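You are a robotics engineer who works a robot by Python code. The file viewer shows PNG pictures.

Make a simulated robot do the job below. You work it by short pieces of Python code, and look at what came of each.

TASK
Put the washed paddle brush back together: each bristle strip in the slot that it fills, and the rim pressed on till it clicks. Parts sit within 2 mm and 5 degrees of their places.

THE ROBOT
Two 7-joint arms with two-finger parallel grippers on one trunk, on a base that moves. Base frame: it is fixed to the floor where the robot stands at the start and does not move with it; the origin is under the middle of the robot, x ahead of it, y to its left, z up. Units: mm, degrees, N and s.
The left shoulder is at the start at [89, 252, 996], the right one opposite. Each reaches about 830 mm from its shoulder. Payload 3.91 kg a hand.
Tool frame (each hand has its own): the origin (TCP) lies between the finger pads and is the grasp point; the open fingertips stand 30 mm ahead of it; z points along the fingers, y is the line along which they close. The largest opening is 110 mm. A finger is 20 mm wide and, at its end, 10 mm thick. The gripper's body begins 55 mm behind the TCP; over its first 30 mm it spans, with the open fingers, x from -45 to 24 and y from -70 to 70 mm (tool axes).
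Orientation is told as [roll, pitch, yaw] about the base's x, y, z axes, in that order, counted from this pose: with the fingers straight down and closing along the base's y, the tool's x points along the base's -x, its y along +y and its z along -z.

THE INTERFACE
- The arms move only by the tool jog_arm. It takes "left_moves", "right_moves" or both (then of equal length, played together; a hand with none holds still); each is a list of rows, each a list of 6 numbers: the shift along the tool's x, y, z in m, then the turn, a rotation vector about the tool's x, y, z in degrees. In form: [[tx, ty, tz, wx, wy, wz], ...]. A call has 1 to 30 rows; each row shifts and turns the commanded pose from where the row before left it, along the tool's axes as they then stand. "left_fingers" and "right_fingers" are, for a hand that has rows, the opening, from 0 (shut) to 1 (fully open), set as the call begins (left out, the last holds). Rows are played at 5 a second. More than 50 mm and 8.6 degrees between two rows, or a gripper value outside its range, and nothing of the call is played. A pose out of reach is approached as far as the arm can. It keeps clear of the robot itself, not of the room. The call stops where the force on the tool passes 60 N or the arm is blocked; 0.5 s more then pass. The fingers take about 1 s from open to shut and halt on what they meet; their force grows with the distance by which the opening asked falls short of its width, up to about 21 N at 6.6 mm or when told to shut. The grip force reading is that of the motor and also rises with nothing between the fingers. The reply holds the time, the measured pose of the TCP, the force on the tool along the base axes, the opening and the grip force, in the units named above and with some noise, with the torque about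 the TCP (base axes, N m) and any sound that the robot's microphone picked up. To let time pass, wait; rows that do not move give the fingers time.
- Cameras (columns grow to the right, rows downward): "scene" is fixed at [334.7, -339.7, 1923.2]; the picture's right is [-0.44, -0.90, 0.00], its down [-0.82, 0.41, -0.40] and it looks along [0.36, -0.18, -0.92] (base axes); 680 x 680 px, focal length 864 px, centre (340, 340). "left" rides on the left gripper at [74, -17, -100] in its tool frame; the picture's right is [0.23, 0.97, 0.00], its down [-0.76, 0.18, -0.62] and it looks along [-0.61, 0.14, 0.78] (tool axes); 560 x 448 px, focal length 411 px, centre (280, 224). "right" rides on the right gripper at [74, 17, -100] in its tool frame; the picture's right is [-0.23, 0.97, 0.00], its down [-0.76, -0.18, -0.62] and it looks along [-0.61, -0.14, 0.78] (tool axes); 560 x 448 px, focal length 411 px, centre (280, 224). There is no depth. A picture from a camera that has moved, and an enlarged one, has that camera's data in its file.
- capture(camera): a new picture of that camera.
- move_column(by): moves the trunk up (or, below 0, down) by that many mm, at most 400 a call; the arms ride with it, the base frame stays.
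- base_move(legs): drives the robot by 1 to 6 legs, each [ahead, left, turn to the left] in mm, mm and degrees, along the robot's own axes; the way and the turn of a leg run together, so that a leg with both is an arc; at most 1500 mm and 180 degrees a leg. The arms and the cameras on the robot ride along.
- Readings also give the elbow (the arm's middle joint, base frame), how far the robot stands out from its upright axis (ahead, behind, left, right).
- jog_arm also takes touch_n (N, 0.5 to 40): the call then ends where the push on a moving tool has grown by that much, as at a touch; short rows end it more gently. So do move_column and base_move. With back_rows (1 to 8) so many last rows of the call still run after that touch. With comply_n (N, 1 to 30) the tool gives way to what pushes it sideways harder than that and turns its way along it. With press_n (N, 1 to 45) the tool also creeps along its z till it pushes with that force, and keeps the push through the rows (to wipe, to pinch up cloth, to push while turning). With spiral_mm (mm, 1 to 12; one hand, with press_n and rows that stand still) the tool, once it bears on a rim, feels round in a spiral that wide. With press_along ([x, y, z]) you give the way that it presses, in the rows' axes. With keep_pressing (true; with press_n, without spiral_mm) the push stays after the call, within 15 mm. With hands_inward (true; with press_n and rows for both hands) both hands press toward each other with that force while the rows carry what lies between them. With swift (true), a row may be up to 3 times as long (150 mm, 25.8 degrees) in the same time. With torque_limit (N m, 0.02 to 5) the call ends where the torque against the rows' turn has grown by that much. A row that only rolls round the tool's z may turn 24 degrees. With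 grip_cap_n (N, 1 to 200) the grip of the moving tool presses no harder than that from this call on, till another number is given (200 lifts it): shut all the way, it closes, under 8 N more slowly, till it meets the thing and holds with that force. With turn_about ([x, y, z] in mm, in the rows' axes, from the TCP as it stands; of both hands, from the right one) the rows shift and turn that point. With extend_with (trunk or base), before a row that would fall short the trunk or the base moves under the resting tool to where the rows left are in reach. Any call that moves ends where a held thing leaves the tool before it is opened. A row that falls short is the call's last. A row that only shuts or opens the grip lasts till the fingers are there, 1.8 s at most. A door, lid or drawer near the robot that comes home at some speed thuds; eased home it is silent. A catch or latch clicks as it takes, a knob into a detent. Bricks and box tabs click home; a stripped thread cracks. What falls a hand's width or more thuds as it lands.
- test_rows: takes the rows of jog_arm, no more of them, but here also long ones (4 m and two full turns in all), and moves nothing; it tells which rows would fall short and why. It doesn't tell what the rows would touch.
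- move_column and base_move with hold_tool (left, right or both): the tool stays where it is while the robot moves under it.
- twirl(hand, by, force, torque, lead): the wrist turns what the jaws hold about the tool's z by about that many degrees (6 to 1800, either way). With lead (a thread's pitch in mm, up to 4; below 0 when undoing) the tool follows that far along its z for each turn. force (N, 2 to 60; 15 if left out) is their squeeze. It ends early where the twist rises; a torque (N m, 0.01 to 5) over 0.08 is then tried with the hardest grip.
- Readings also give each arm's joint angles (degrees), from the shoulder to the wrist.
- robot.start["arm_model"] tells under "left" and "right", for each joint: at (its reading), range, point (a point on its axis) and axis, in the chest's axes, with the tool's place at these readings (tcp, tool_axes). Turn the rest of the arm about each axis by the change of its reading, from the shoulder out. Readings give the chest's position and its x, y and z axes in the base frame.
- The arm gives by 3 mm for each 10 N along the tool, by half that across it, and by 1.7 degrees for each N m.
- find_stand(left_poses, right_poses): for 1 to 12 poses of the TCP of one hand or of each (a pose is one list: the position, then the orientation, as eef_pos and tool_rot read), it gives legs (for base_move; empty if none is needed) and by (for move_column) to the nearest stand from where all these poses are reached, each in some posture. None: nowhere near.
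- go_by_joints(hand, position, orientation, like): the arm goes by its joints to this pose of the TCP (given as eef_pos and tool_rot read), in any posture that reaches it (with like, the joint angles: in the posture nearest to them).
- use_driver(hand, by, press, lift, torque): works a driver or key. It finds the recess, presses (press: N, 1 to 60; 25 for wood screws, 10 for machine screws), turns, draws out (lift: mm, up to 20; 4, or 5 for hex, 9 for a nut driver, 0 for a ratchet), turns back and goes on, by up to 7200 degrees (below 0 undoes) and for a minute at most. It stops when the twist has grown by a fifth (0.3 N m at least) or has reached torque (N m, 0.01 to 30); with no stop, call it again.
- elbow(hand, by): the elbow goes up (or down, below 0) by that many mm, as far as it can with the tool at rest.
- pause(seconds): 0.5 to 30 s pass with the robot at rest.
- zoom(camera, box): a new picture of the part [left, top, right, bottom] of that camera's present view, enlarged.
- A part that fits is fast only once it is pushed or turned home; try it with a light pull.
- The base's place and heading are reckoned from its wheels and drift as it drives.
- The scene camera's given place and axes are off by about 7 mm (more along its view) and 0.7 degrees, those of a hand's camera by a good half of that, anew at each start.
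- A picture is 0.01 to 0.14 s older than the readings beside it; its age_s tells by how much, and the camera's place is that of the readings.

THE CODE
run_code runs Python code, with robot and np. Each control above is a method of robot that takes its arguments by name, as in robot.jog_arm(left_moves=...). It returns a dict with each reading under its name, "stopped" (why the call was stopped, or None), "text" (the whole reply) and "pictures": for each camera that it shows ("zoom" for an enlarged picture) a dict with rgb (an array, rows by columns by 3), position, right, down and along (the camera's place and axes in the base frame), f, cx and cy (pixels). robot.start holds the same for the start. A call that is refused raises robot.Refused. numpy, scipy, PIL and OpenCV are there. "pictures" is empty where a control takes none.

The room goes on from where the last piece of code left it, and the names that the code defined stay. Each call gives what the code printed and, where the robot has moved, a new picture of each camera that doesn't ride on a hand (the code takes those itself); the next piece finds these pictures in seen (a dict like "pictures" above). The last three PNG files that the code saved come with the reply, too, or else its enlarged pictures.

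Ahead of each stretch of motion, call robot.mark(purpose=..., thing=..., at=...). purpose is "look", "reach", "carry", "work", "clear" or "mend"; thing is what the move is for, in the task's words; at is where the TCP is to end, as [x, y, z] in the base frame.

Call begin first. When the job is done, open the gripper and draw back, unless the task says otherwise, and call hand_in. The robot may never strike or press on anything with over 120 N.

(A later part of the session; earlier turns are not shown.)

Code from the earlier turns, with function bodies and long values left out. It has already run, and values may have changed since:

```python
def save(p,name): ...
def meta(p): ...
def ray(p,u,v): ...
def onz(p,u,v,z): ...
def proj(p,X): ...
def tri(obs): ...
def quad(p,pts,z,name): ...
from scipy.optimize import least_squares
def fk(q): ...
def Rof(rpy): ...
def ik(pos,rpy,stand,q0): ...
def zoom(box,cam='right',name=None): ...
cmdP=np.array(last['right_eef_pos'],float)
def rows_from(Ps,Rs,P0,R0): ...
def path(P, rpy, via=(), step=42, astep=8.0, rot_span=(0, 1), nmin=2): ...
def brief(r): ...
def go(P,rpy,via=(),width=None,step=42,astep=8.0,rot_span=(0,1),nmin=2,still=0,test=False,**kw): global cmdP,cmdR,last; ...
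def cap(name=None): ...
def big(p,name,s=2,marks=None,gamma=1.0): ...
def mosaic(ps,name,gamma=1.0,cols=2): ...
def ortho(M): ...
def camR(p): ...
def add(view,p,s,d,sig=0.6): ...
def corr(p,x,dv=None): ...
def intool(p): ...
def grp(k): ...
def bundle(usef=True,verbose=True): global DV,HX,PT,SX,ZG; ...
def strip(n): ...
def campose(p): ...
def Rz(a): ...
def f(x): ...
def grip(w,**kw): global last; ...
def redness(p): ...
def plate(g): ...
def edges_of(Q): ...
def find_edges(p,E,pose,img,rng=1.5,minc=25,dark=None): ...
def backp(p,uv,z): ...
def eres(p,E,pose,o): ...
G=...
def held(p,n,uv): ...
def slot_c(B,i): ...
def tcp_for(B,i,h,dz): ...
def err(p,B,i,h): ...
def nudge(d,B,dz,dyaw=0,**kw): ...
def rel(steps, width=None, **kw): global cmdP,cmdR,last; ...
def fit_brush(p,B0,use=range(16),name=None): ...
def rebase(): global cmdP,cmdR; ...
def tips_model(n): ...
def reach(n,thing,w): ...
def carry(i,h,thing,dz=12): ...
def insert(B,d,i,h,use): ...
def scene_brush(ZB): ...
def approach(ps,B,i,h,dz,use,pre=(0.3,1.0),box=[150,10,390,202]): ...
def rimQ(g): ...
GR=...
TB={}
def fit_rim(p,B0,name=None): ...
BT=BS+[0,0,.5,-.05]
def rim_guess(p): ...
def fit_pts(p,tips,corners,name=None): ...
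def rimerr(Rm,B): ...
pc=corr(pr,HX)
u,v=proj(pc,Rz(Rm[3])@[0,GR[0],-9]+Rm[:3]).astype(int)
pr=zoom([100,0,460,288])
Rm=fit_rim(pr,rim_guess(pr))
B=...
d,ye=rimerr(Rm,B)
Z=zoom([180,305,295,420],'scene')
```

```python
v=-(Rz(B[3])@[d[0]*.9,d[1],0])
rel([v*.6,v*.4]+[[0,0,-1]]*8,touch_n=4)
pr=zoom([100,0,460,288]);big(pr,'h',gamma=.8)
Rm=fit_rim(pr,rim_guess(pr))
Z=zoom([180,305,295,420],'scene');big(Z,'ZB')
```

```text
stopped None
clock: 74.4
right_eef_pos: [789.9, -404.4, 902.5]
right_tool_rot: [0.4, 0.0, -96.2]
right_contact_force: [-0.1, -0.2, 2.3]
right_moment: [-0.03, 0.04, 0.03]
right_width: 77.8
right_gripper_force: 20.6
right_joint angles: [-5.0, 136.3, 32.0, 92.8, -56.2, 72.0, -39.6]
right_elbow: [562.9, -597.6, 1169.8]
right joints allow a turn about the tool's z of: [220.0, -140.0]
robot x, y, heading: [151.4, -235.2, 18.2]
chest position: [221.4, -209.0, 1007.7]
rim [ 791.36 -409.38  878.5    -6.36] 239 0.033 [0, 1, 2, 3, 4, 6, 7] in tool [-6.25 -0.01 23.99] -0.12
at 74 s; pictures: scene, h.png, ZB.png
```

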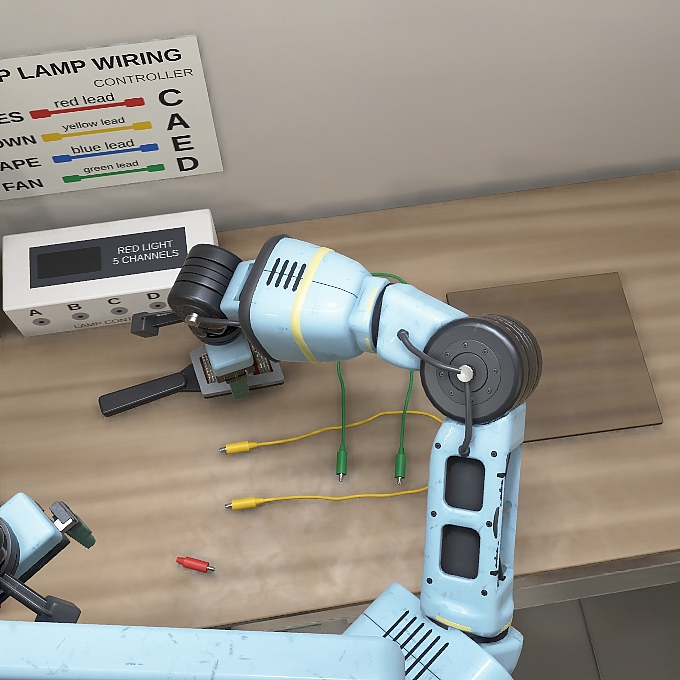

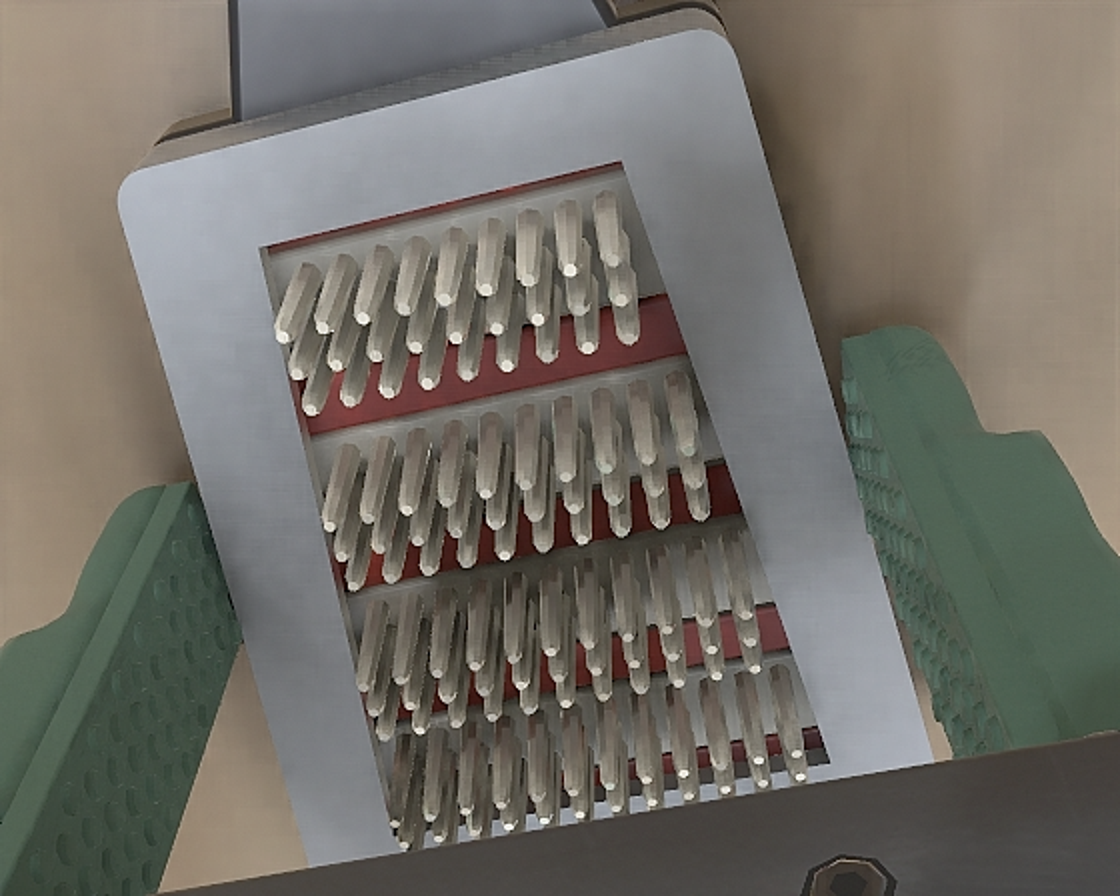

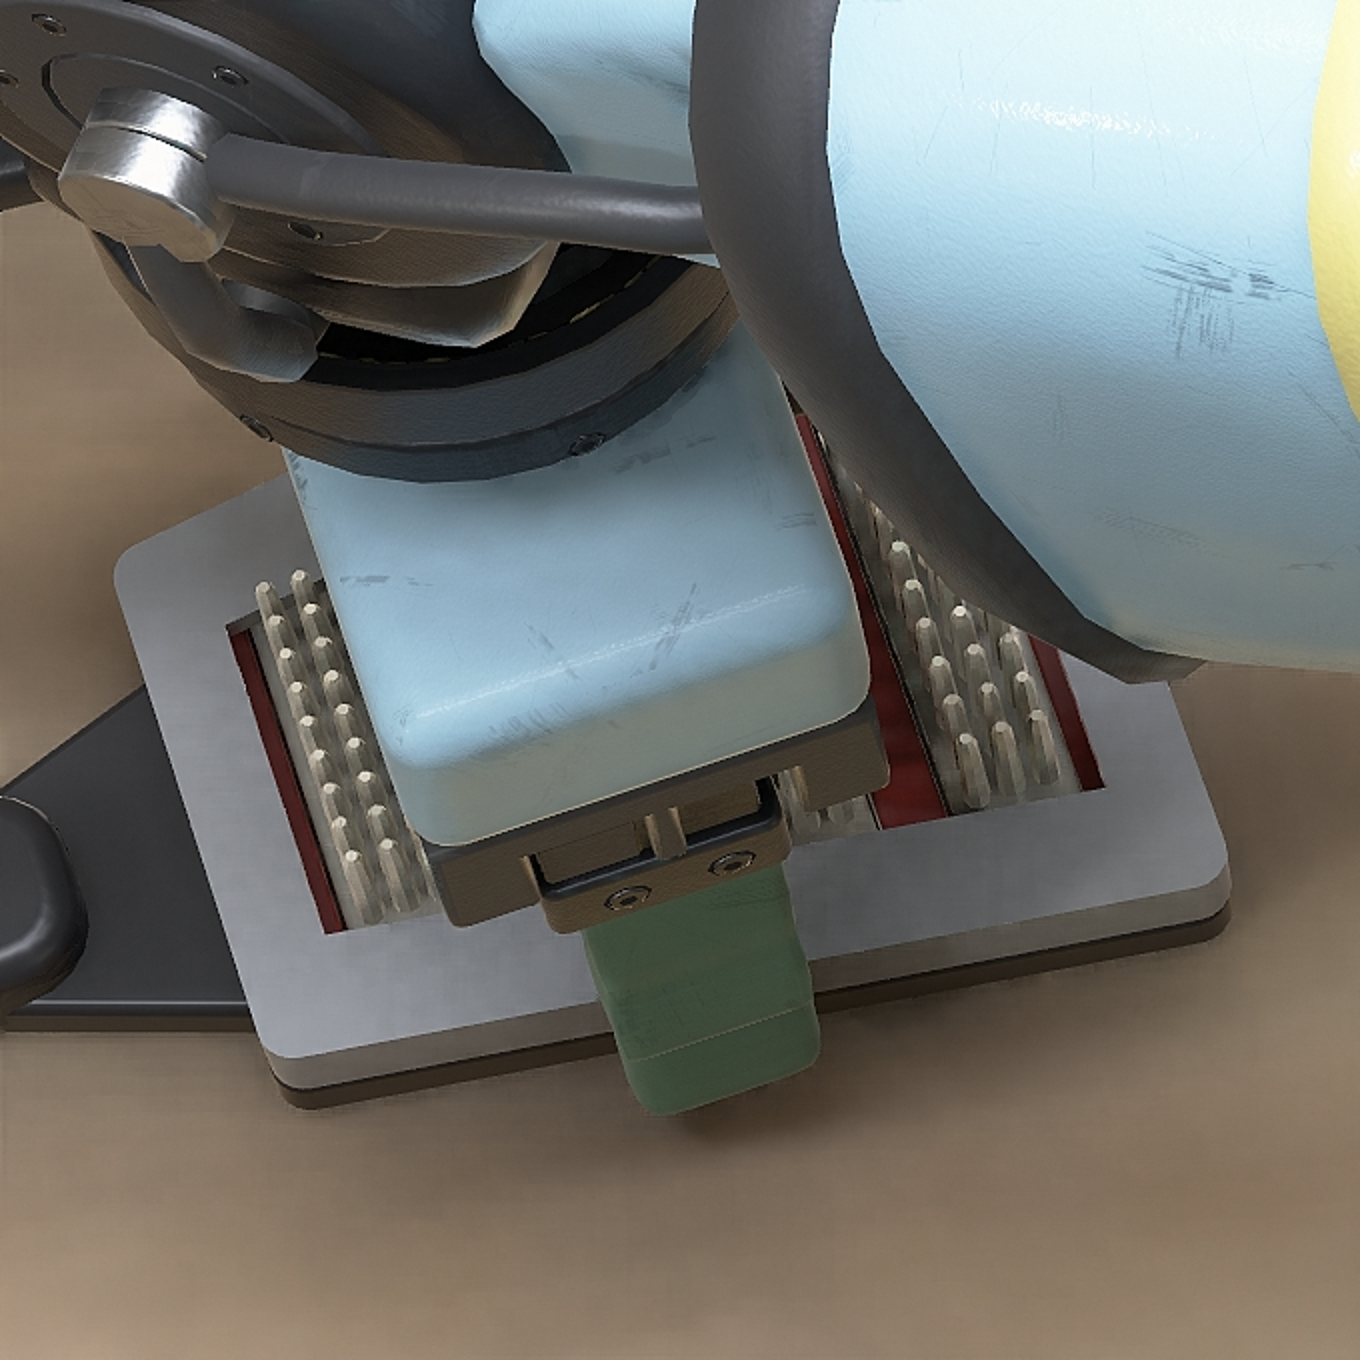

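```python
B=fit_pts(pr,dict(A=[(282,338),(311,411),(613,261),(630,340)],B=[(330,526),(354,587),(690,449),(702,516)],C=[(363,688),(384,737),(747,614),(756,669)],D=[(395,824),None,(796,753),None]),{})
d,ye=rimerr(Rm,B)
assert np.abs(d[:2]).max()<1.2
robot.mark(purpose='work',thing='rim',at=[790,-404,900])
r=rel([[0,0,0]]*8,press_n=20)
print({k:v for k,v in r.items() if not k.startswith(('left','right','chest','text','pict'))})
pr=zoom([100,0,460,288]);big(pr,'h',gamma=.8)
Rm=fit_rim(pr,rim_guess(pr))
```

```text
brush [ 791.79 -409.2   873.71   -6.3 ] rms 0.45 max 1.18
rim top rel. plate [-0.41 -0.23  4.79] yaw -0.06
stopped None
clock: 76.1
right_eef_pos: [791.2, -403.0, 898.3]
right_tool_rot: [0.4, 0.0, -96.2]
right_contact_force: [-2.3, -0.5, 20.1]
right_mean force: [-0.15, -0.85, 15.1]
right_moment: [-0.16, 0.17, 0.04]
right_width: 77.4
right_gripper_force: 20.3
right_joint angles: [-5.7, 136.5, 31.9, 92.5, -56.3, 71.5, -39.6]
right_elbow: [561.3, -593.1, 1166.7]
right joints allow a turn about the tool's z of: [220.0, -140.0]
robot x, y, heading: [151.4, -235.2, 18.2]
chest position: [219.7, -210.0, 1007.5]
heard: snap
{'stopped': None, 'clock': 76.1, 'trunk travel left (down, up)': [-254.0, 260.0], 'robot x, y, heading': [151.4, -235.2, 18.2], 'stands out': [623.0, 322.0, 315.0, 548.0], 'heard': 'snap'}
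rim [ 791.6  -409.52  876.63   -6.28] 204 0.019 [0, 1, 3, 4, 6, 7] in tool [-7.41 -0.01 21.25] -0.06
at 76 s; pictures: scene, h.png
```

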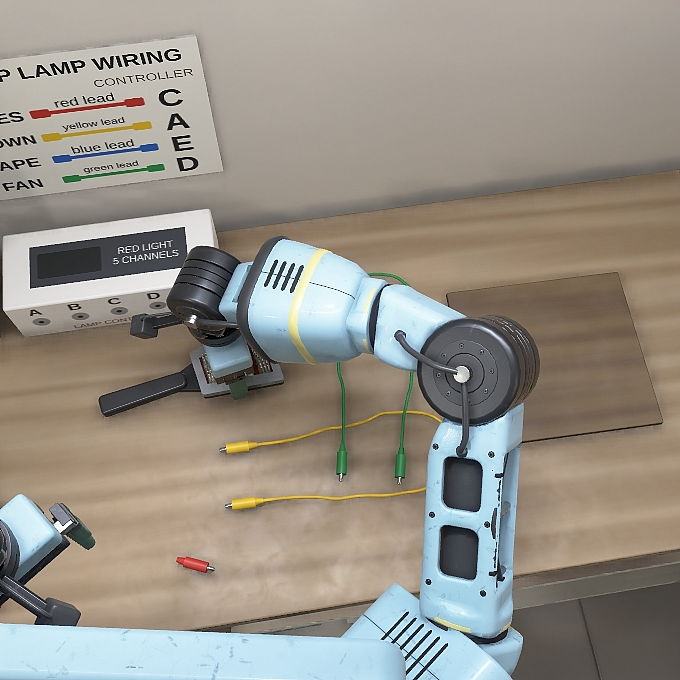

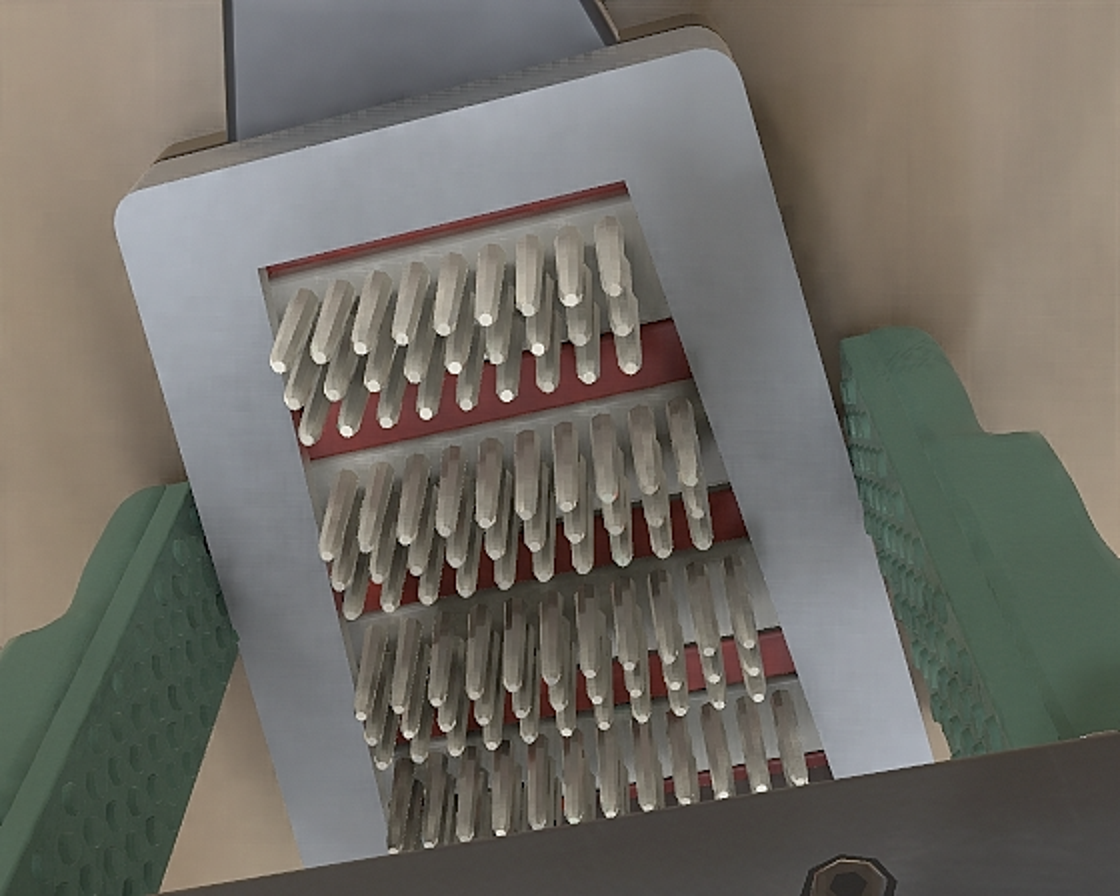

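```python
B=fit_pts(pr,dict(A=[(278,367),(307,441),(615,290),(631,368)],B=[(327,556),(351,615),(692,480),(704,545)],C=[(360,716),(382,765),(749,643),(758,697)],D=[(393,851),None,(798,781),None]),{})
d,ye=rimerr(Rm,B)
last=robot.pause(seconds=0.5);brief(last)
Zs=zoom([180,305,295,420],'scene');big(Zs,'ZB');pr0=zoom([100,0,460,288])
```

```text
brush [ 791.66 -409.59  872.65   -6.34] rms 0.34 max 0.76
rim top rel. plate [-0.06  0.06  3.98] yaw 0.06
stopped None
clock: 76.6
right_eef_pos: [791.2, -403.0, 898.3]
right_tool_rot: [0.4, 0.0, -96.2]
right_contact_force: [-2.1, -0.5, 19.2]
right_mean force: [-1.42, -0.2, 18.75]
right_moment: [-0.18, 0.19, 0.06]
right_width: 77.4
right_gripper_force: 20.4
right_joint angles: [-5.7, 136.5, 31.9, 92.5, -56.3, 71.5, -39.6]
right_elbow: [561.3, -593.1, 1166.7]
robot x, y, heading: [151.4, -235.2, 18.2]
chest position: [219.7, -210.0, 1007.5]
at 77 s; pictures: scene, ZB.png
```

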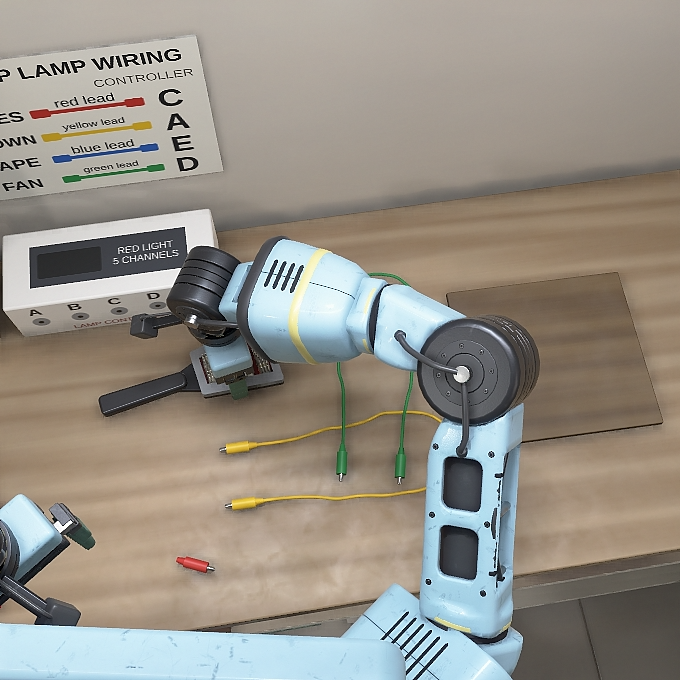

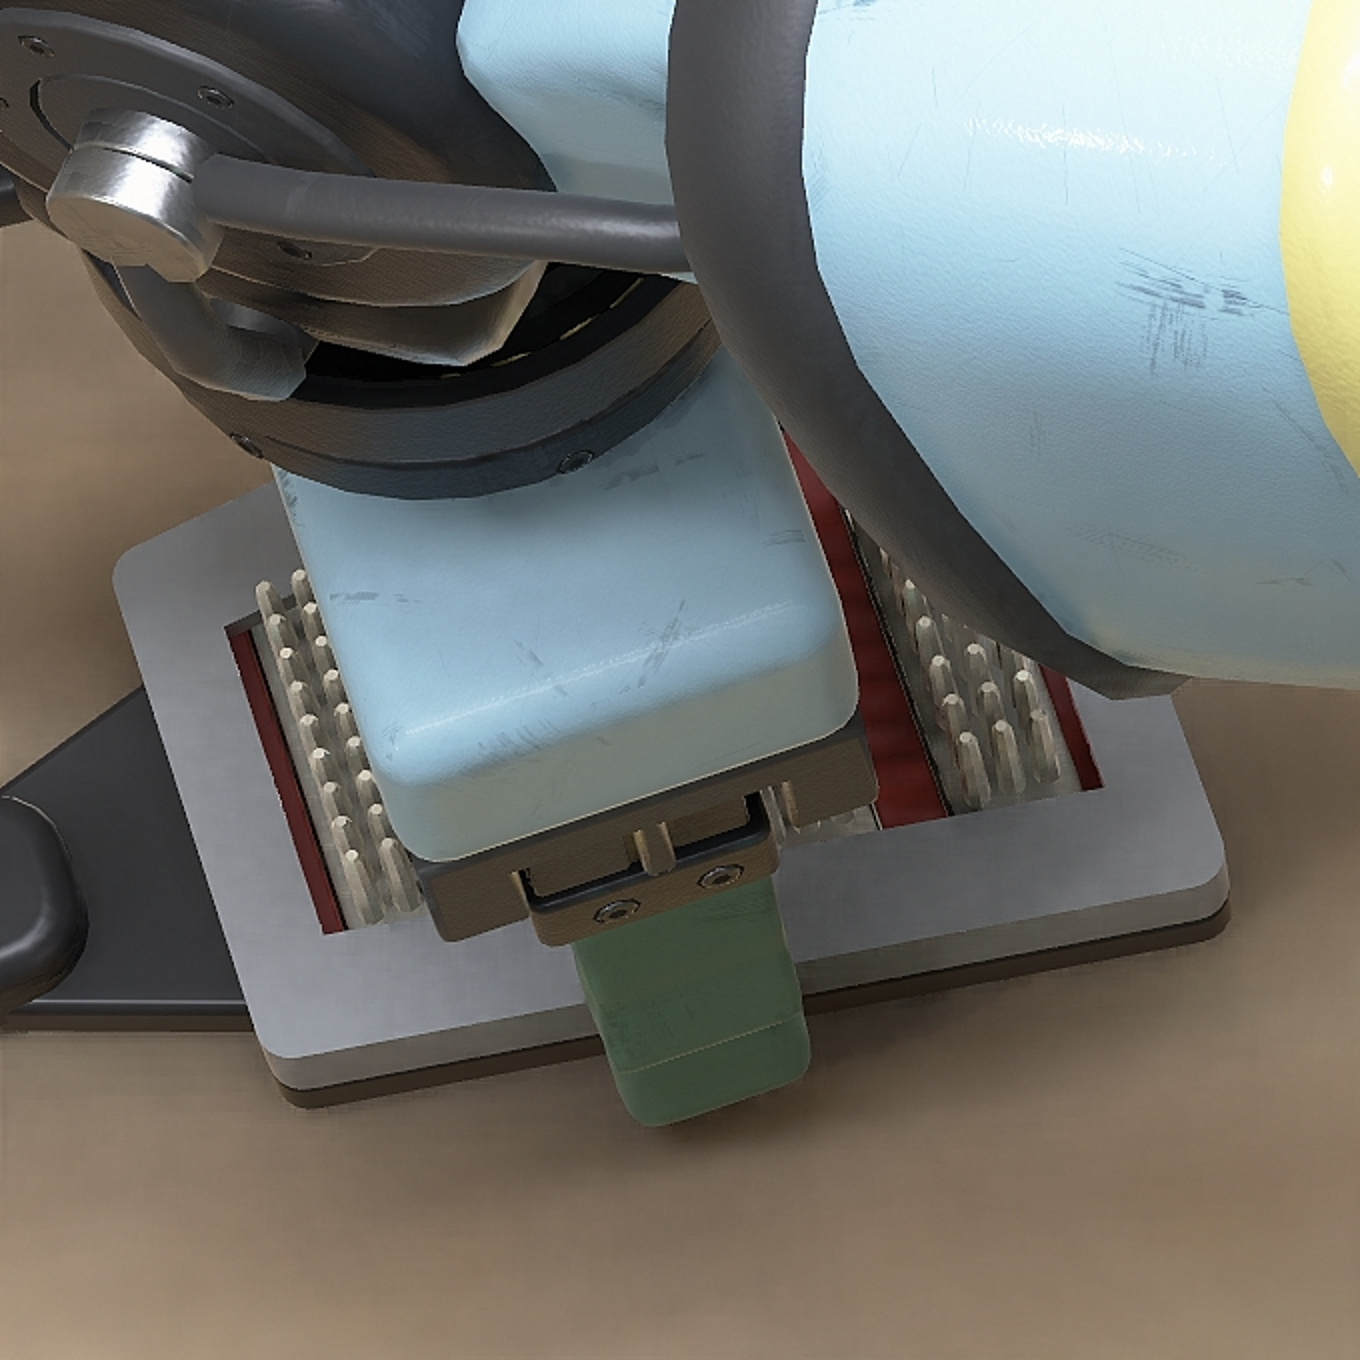

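```python
robot.mark(purpose='work',thing='rim',at=[791,-403,903])
rel([[0,0,2.4]]*4+[[0,0,0]]*3)
pr=zoom([100,0,460,288]);big(pr,'h',gamma=.8);print(campose(pr),campose(pr0))
Z=zoom([180,305,295,420],'scene');big(Z,'ZB')
```

```text
stopped None
clock: 78.1
right_eef_pos: [789.7, -405.5, 898.4]
right_tool_rot: [0.2, 0.0, -96.5]
right_contact_force: [-0.3, 0.5, -0.3]
right_mean force: [0.22, 0.05, -0.27]
right_moment: [0.0, -0.06, 0.01]
right_width: 77.4
right_gripper_force: 20.0
right_joint angles: [-5.2, 136.2, 31.7, 92.9, -56.3, 71.6, -39.5]
right_elbow: [557.7, -593.2, 1169.8]
right joints allow a turn about the tool's z of: [220.0, -140.0]
robot x, y, heading: [151.4, -235.2, 18.2]
chest position: [221.0, -209.3, 1007.0]
(array([ 789.71, -405.31,  896.55]), array([  0.12,  -0.07, -96.35])) (array([ 792.31, -402.14,  897.88]), array([  0.25,  -0.04, -96.22]))
at 78 s; pictures: scene, h.png, ZB.png
```

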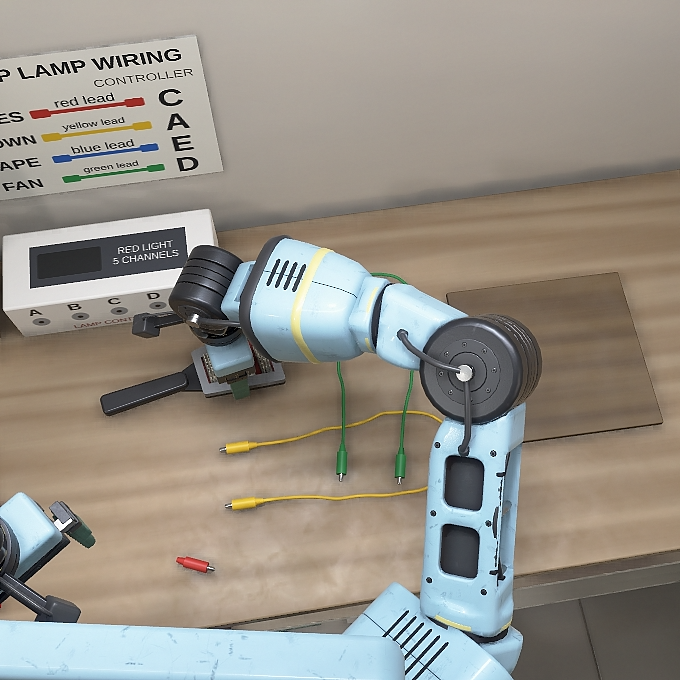

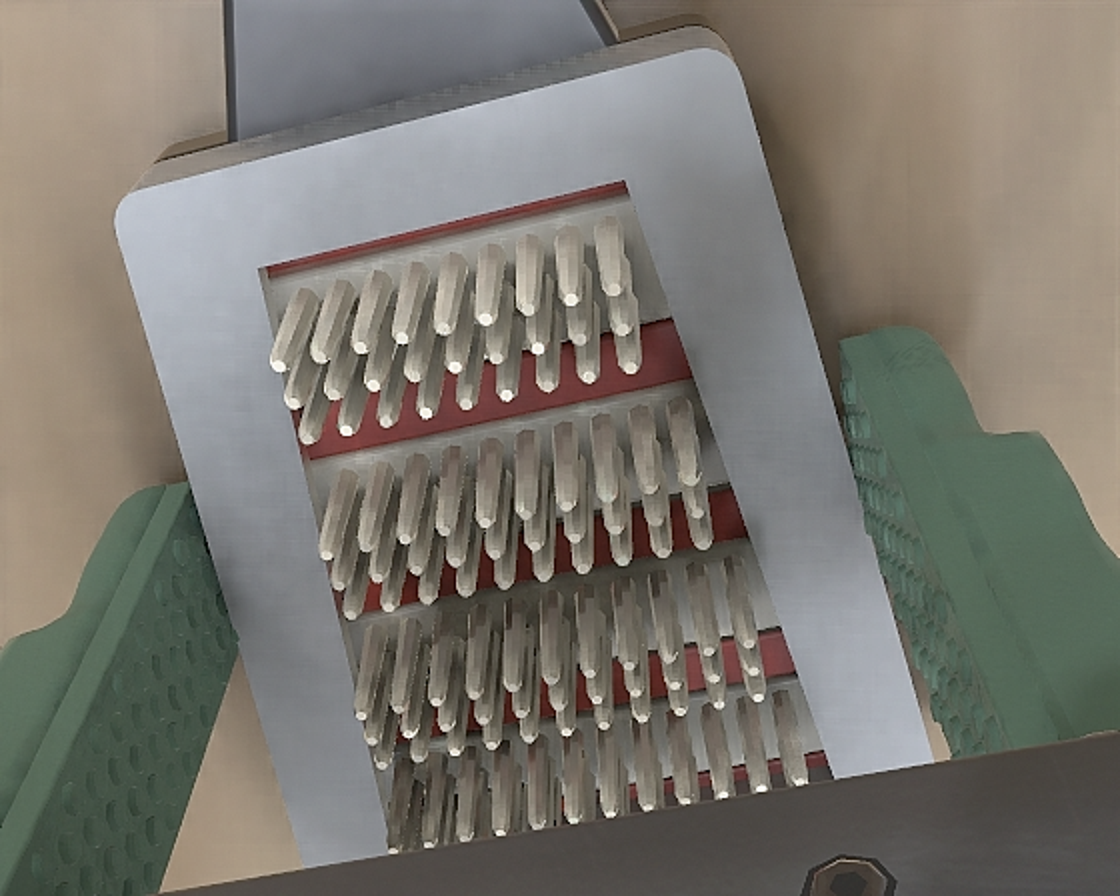

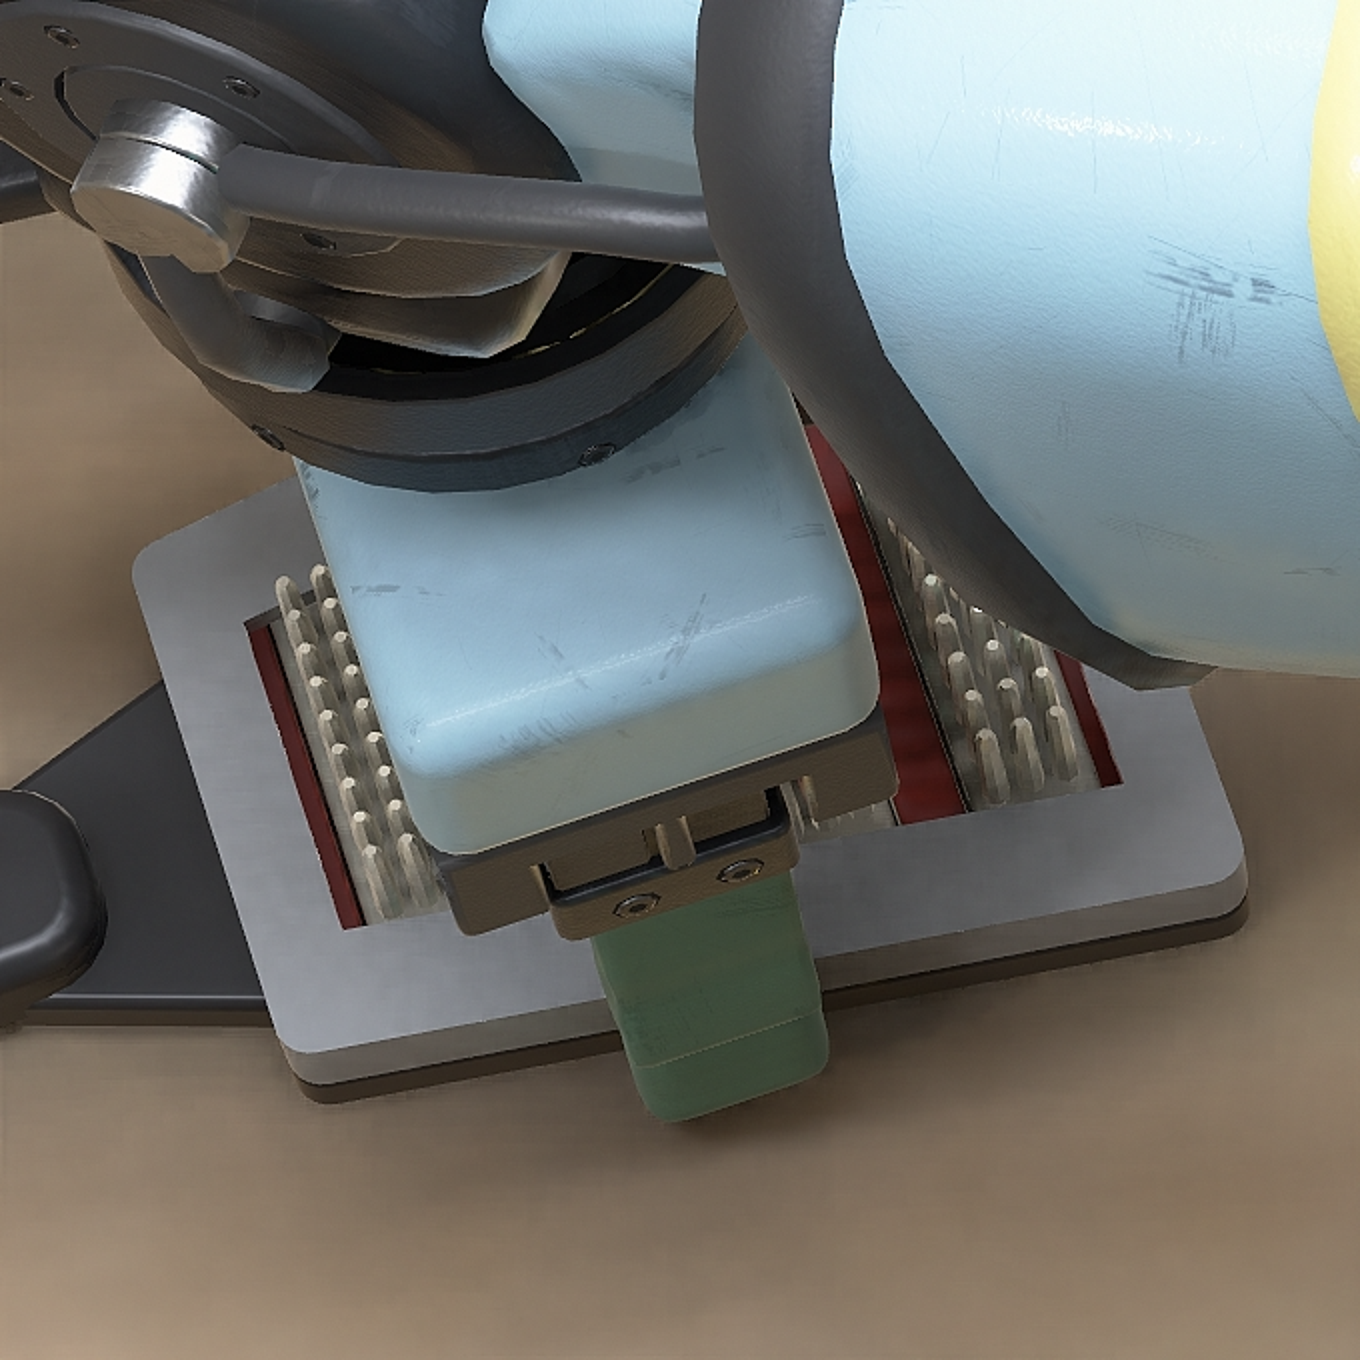

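```python
rel([[0,0,2]]*2+[[0,0,0]]*3)
pr=zoom([100,0,460,288]);big(pr,'h',gamma=.8);print(campose(pr))
Z=zoom([90,290,300,440],'scene');big(Z,'ZB')
```

```text
stopped None
clock: 79.2
right_eef_pos: [791.0, -404.1, 901.8]
right_tool_rot: [0.1, 0.0, -96.5]
right_contact_force: [-0.4, -0.3, -1.6]
right_mean force: [-0.12, 0.02, -1.43]
right_moment: [0.0, -0.04, 0.01]
right_width: 77.4
right_gripper_force: 20.1
right_joint angles: [-5.2, 136.5, 31.8, 92.6, -56.1, 71.9, -39.6]
right_elbow: [558.0, -593.1, 1169.8]
right joints allow a turn about the tool's z of: [220.0, -140.0]
robot x, y, heading: [151.4, -235.2, 18.2]
chest position: [221.1, -209.3, 1007.0]
(array([ 792.1 , -403.77,  898.56]), array([  0.09,  -0.06, -96.39]))
at 79 s; pictures: scene, h.png, ZB.png
```

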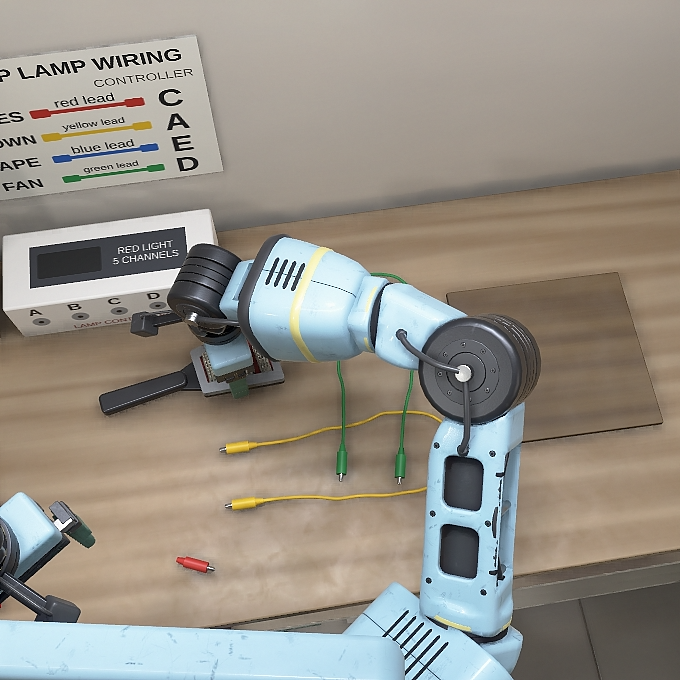

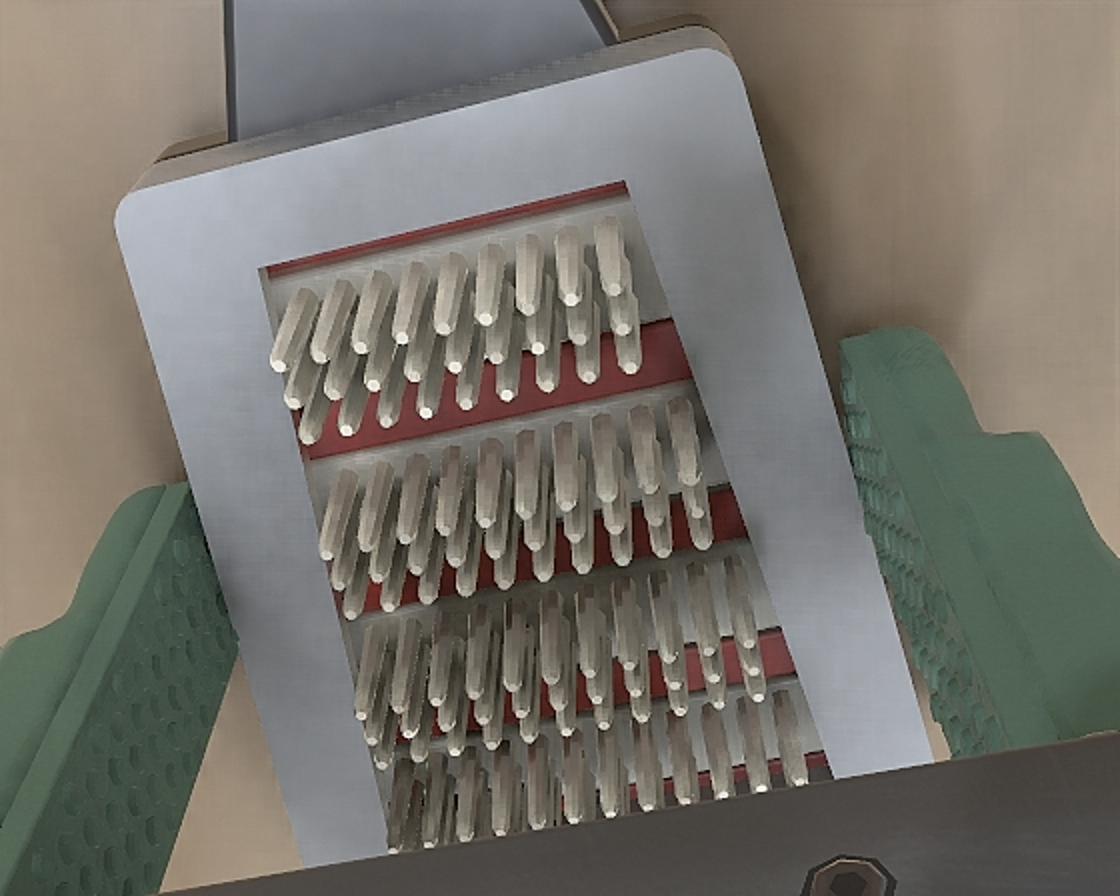

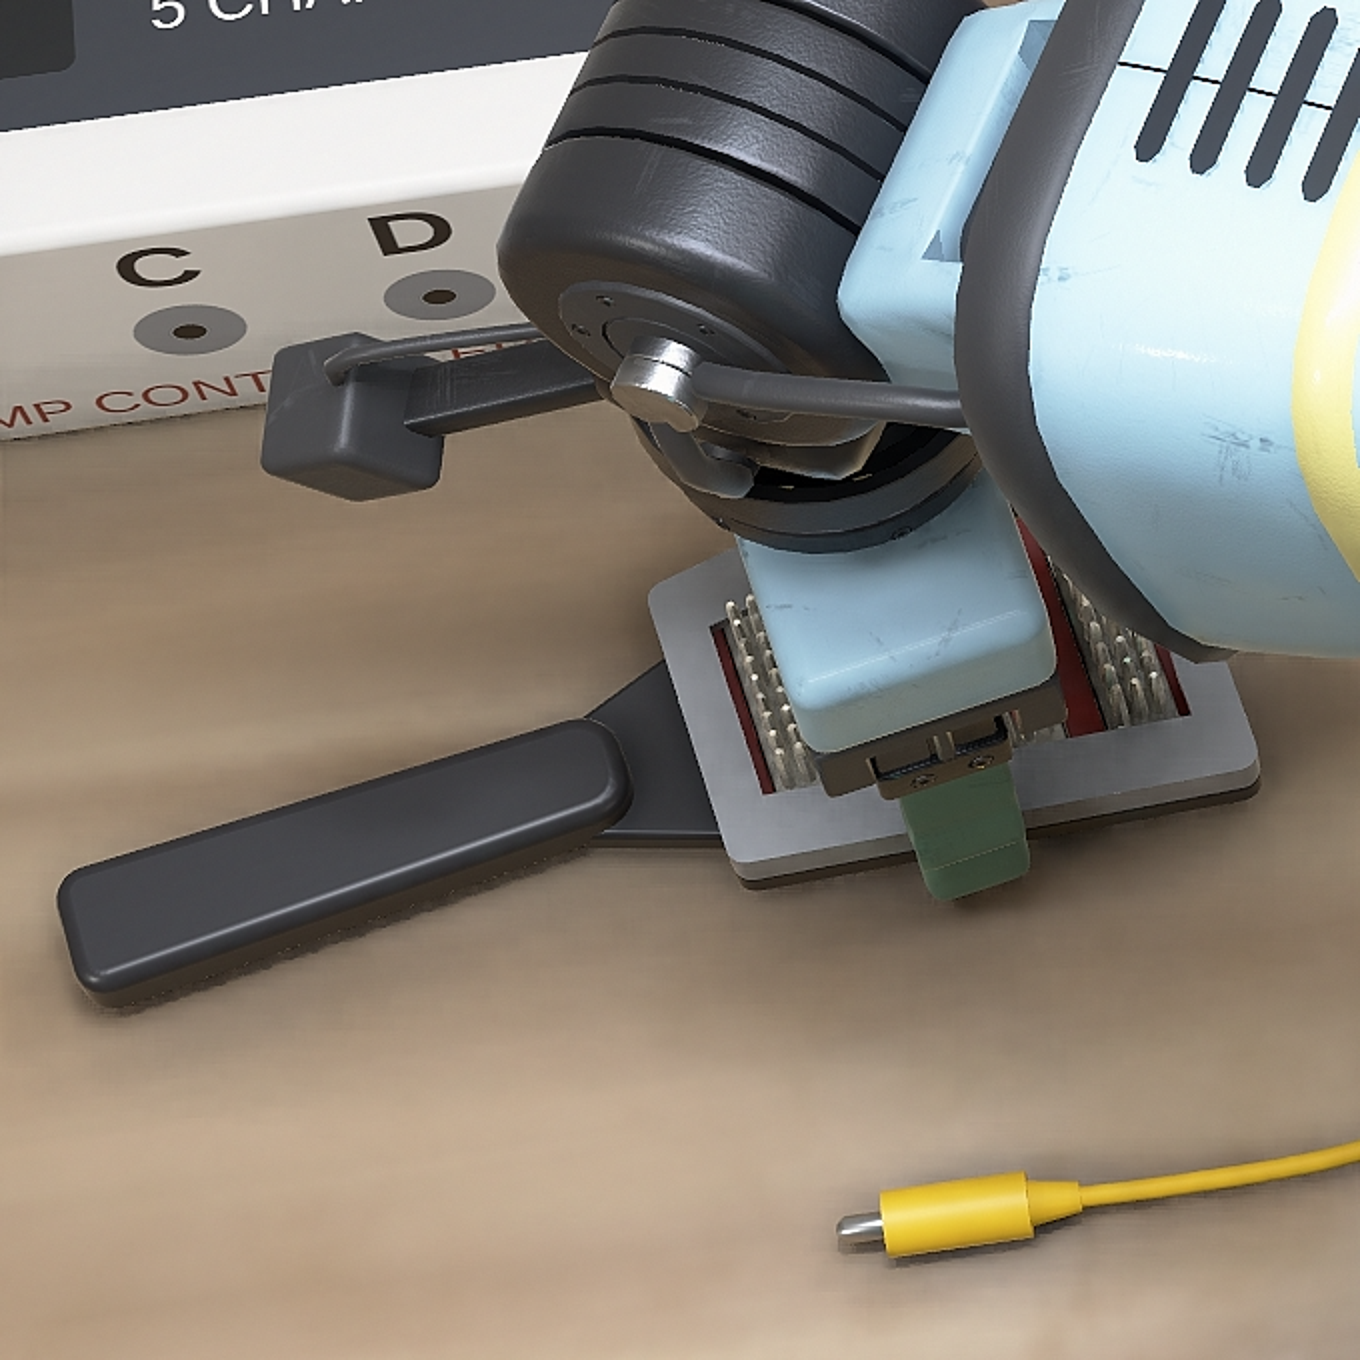

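```python
robot.mark(purpose='carry',thing='paddle brush',at=[791,-404,898])
rel([[0,0,-1.1]]*5+[[0,0,0]]*2,touch_n=4)
fz=last.get('right_mean force',last['right_contact_force'])[2]
assert last['stopped'] or fz>-0.3
robot.mark(purpose='clear',thing='paddle brush',at=[700,-540,1050])
grip(96);assert last['right_width']>93
rebase()
go([700,-540,1050],[0,0,-96.5],via=[cmdP+[0,0,70],cmdP+[0,0,110]],width=110,step=32)
Z=zoom([180,305,295,420],'scene');big(Z,'ZB')
```

```text
stopped stopped in row 6 (right hand): the force on the tool changed by as much as was asked; the commanded pose now lies on the row's line, as far along as the tool got
clock: 81.0
right_eef_pos: [790.0, -404.9, 898.5]
right_tool_rot: [0.2, 0.0, -96.5]
right_contact_force: [0.0, -0.3, 0.3]
right_moment: [-0.02, -0.04, -0.02]
right_width: 77.4
right_gripper_force: 19.9
right_joint angles: [-5.2, 136.3, 31.6, 93.0, -56.3, 71.5, -39.5]
right_elbow: [559.7, -595.4, 1168.9]
right joints allow a turn about the tool's z of: [220.0, -140.0]
robot x, y, heading: [151.4, -235.2, 18.2]
chest position: [221.0, -209.3, 1007.0]
stopped in row 6 (right hand): the force on the tool changed by as much as was asked; the commanded pose now lies on the row's line, as far along as the tool got
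stopped None
clock: 81.5
right_eef_pos: [790.0, -404.8, 898.6]
right_tool_rot: [0.2, 0.0, -96.5]
right_contact_force: [0.0, 0.5, 0.3]
right_mean force: [0.27, -0.21, -0.05]
right_moment: [-0.02, 0.05, -0.03]
right_width: 96.3
right_gripper_force: 0.0
right_joint angles: [-5.1, 136.3, 31.6, 93.0, -56.3, 71.5, -39.4]
right_elbow: [559.7, -595.4, 1168.9]
right joints allow a turn about the tool's z of: [220.0, -140.0]
robot x, y, heading: [151.4, -235.2, 18.2]
chest position: [221.0, -209.3, 1007.1]
base [ 790.26 -404.14  897.22]
cmd [ 700. -540. 1050.]
stopped None
clock: 84.0
right_eef_pos: [700.6, -541.4, 1051.5]
right_tool_rot: [0.2, 0.1, -96.5]
right_contact_force: [0.7, 0.1, 0.5]
right_moment: [0.01, -0.02, 0.0]
right_width: 110.0
right_gripper_force: 0.0
right_joint angles: [30.5, 119.0, 23.9, 97.9, -58.5, 101.2, -46.7]
right_elbow: [447.5, -702.5, 1165.0]
right joints allow a turn about the tool's z of: [240.0, -130.0]
robot x, y, heading: [151.4, -235.2, 18.2]
chest position: [221.1, -209.2, 1007.0]
at 84 s; pictures: scene, ZB.png
```

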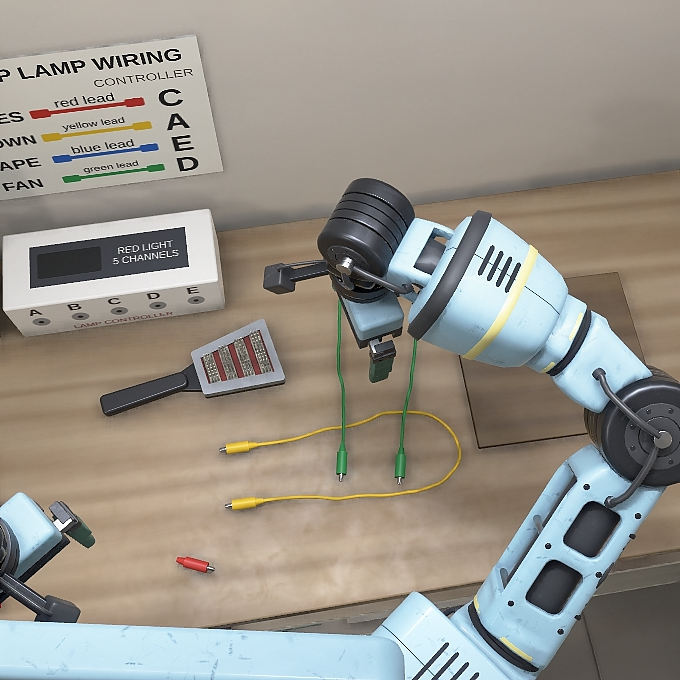

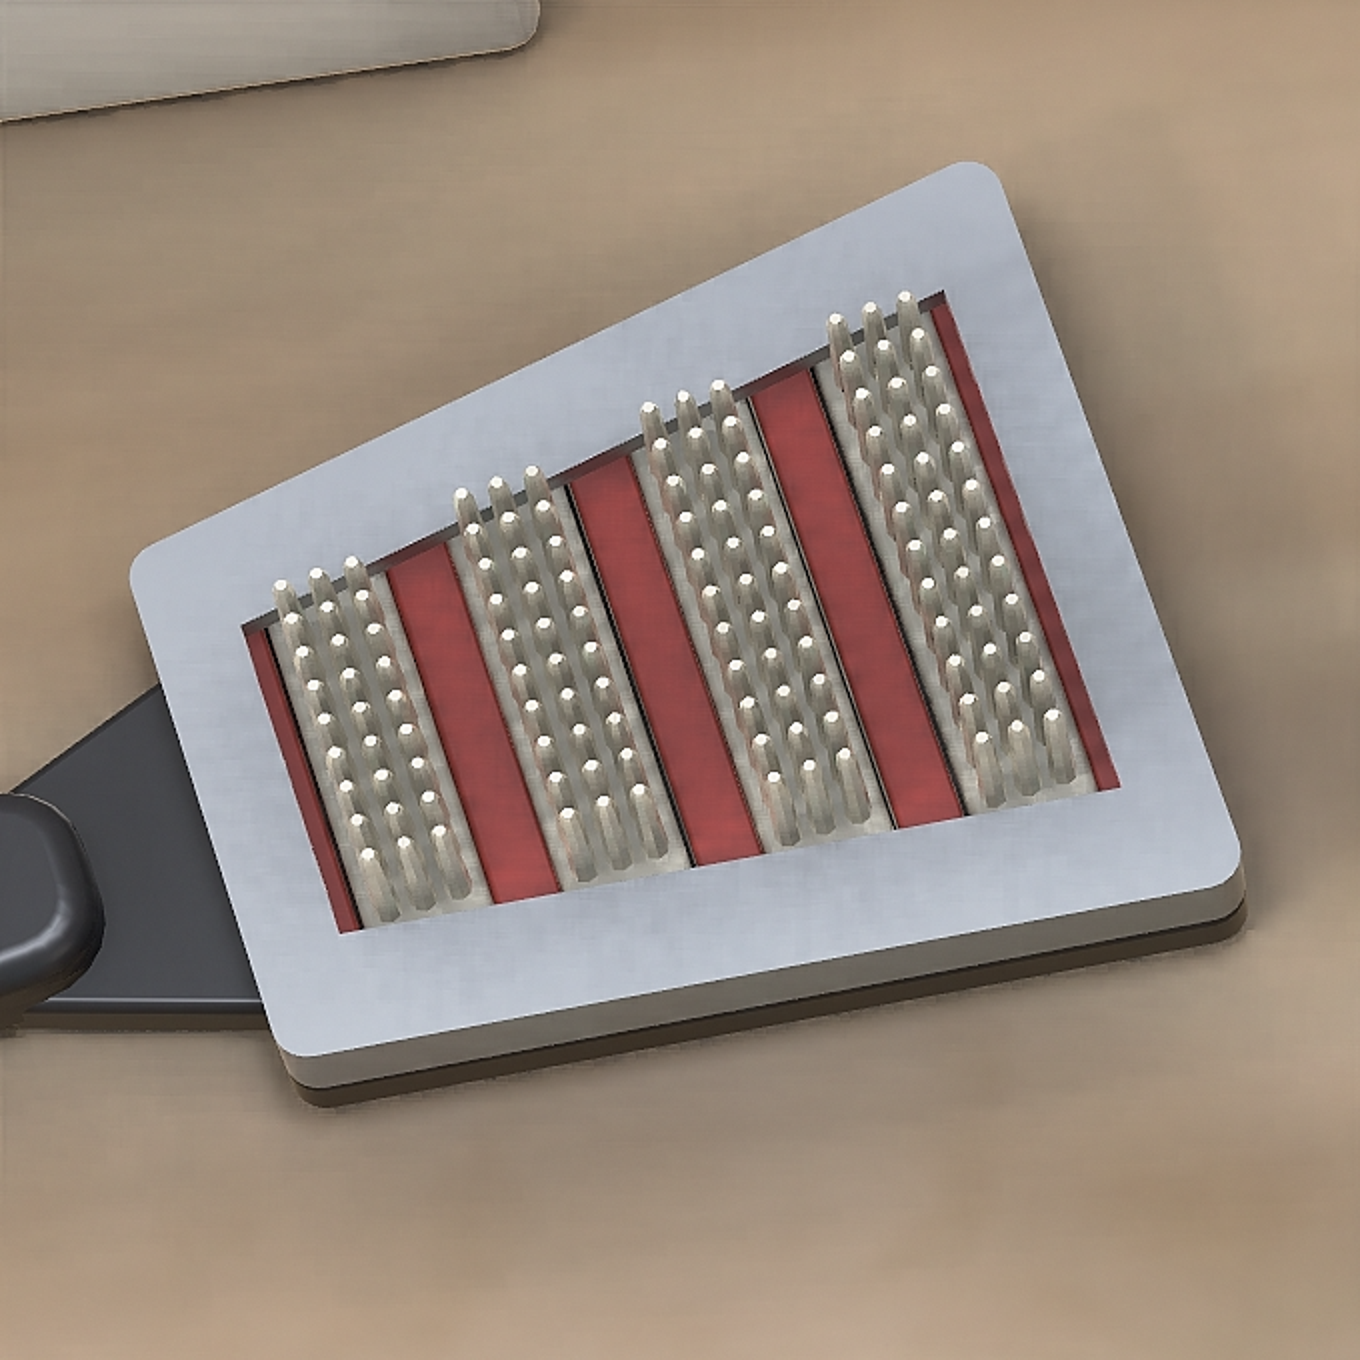

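Request:
hand_in()

```text
Handed in.
```

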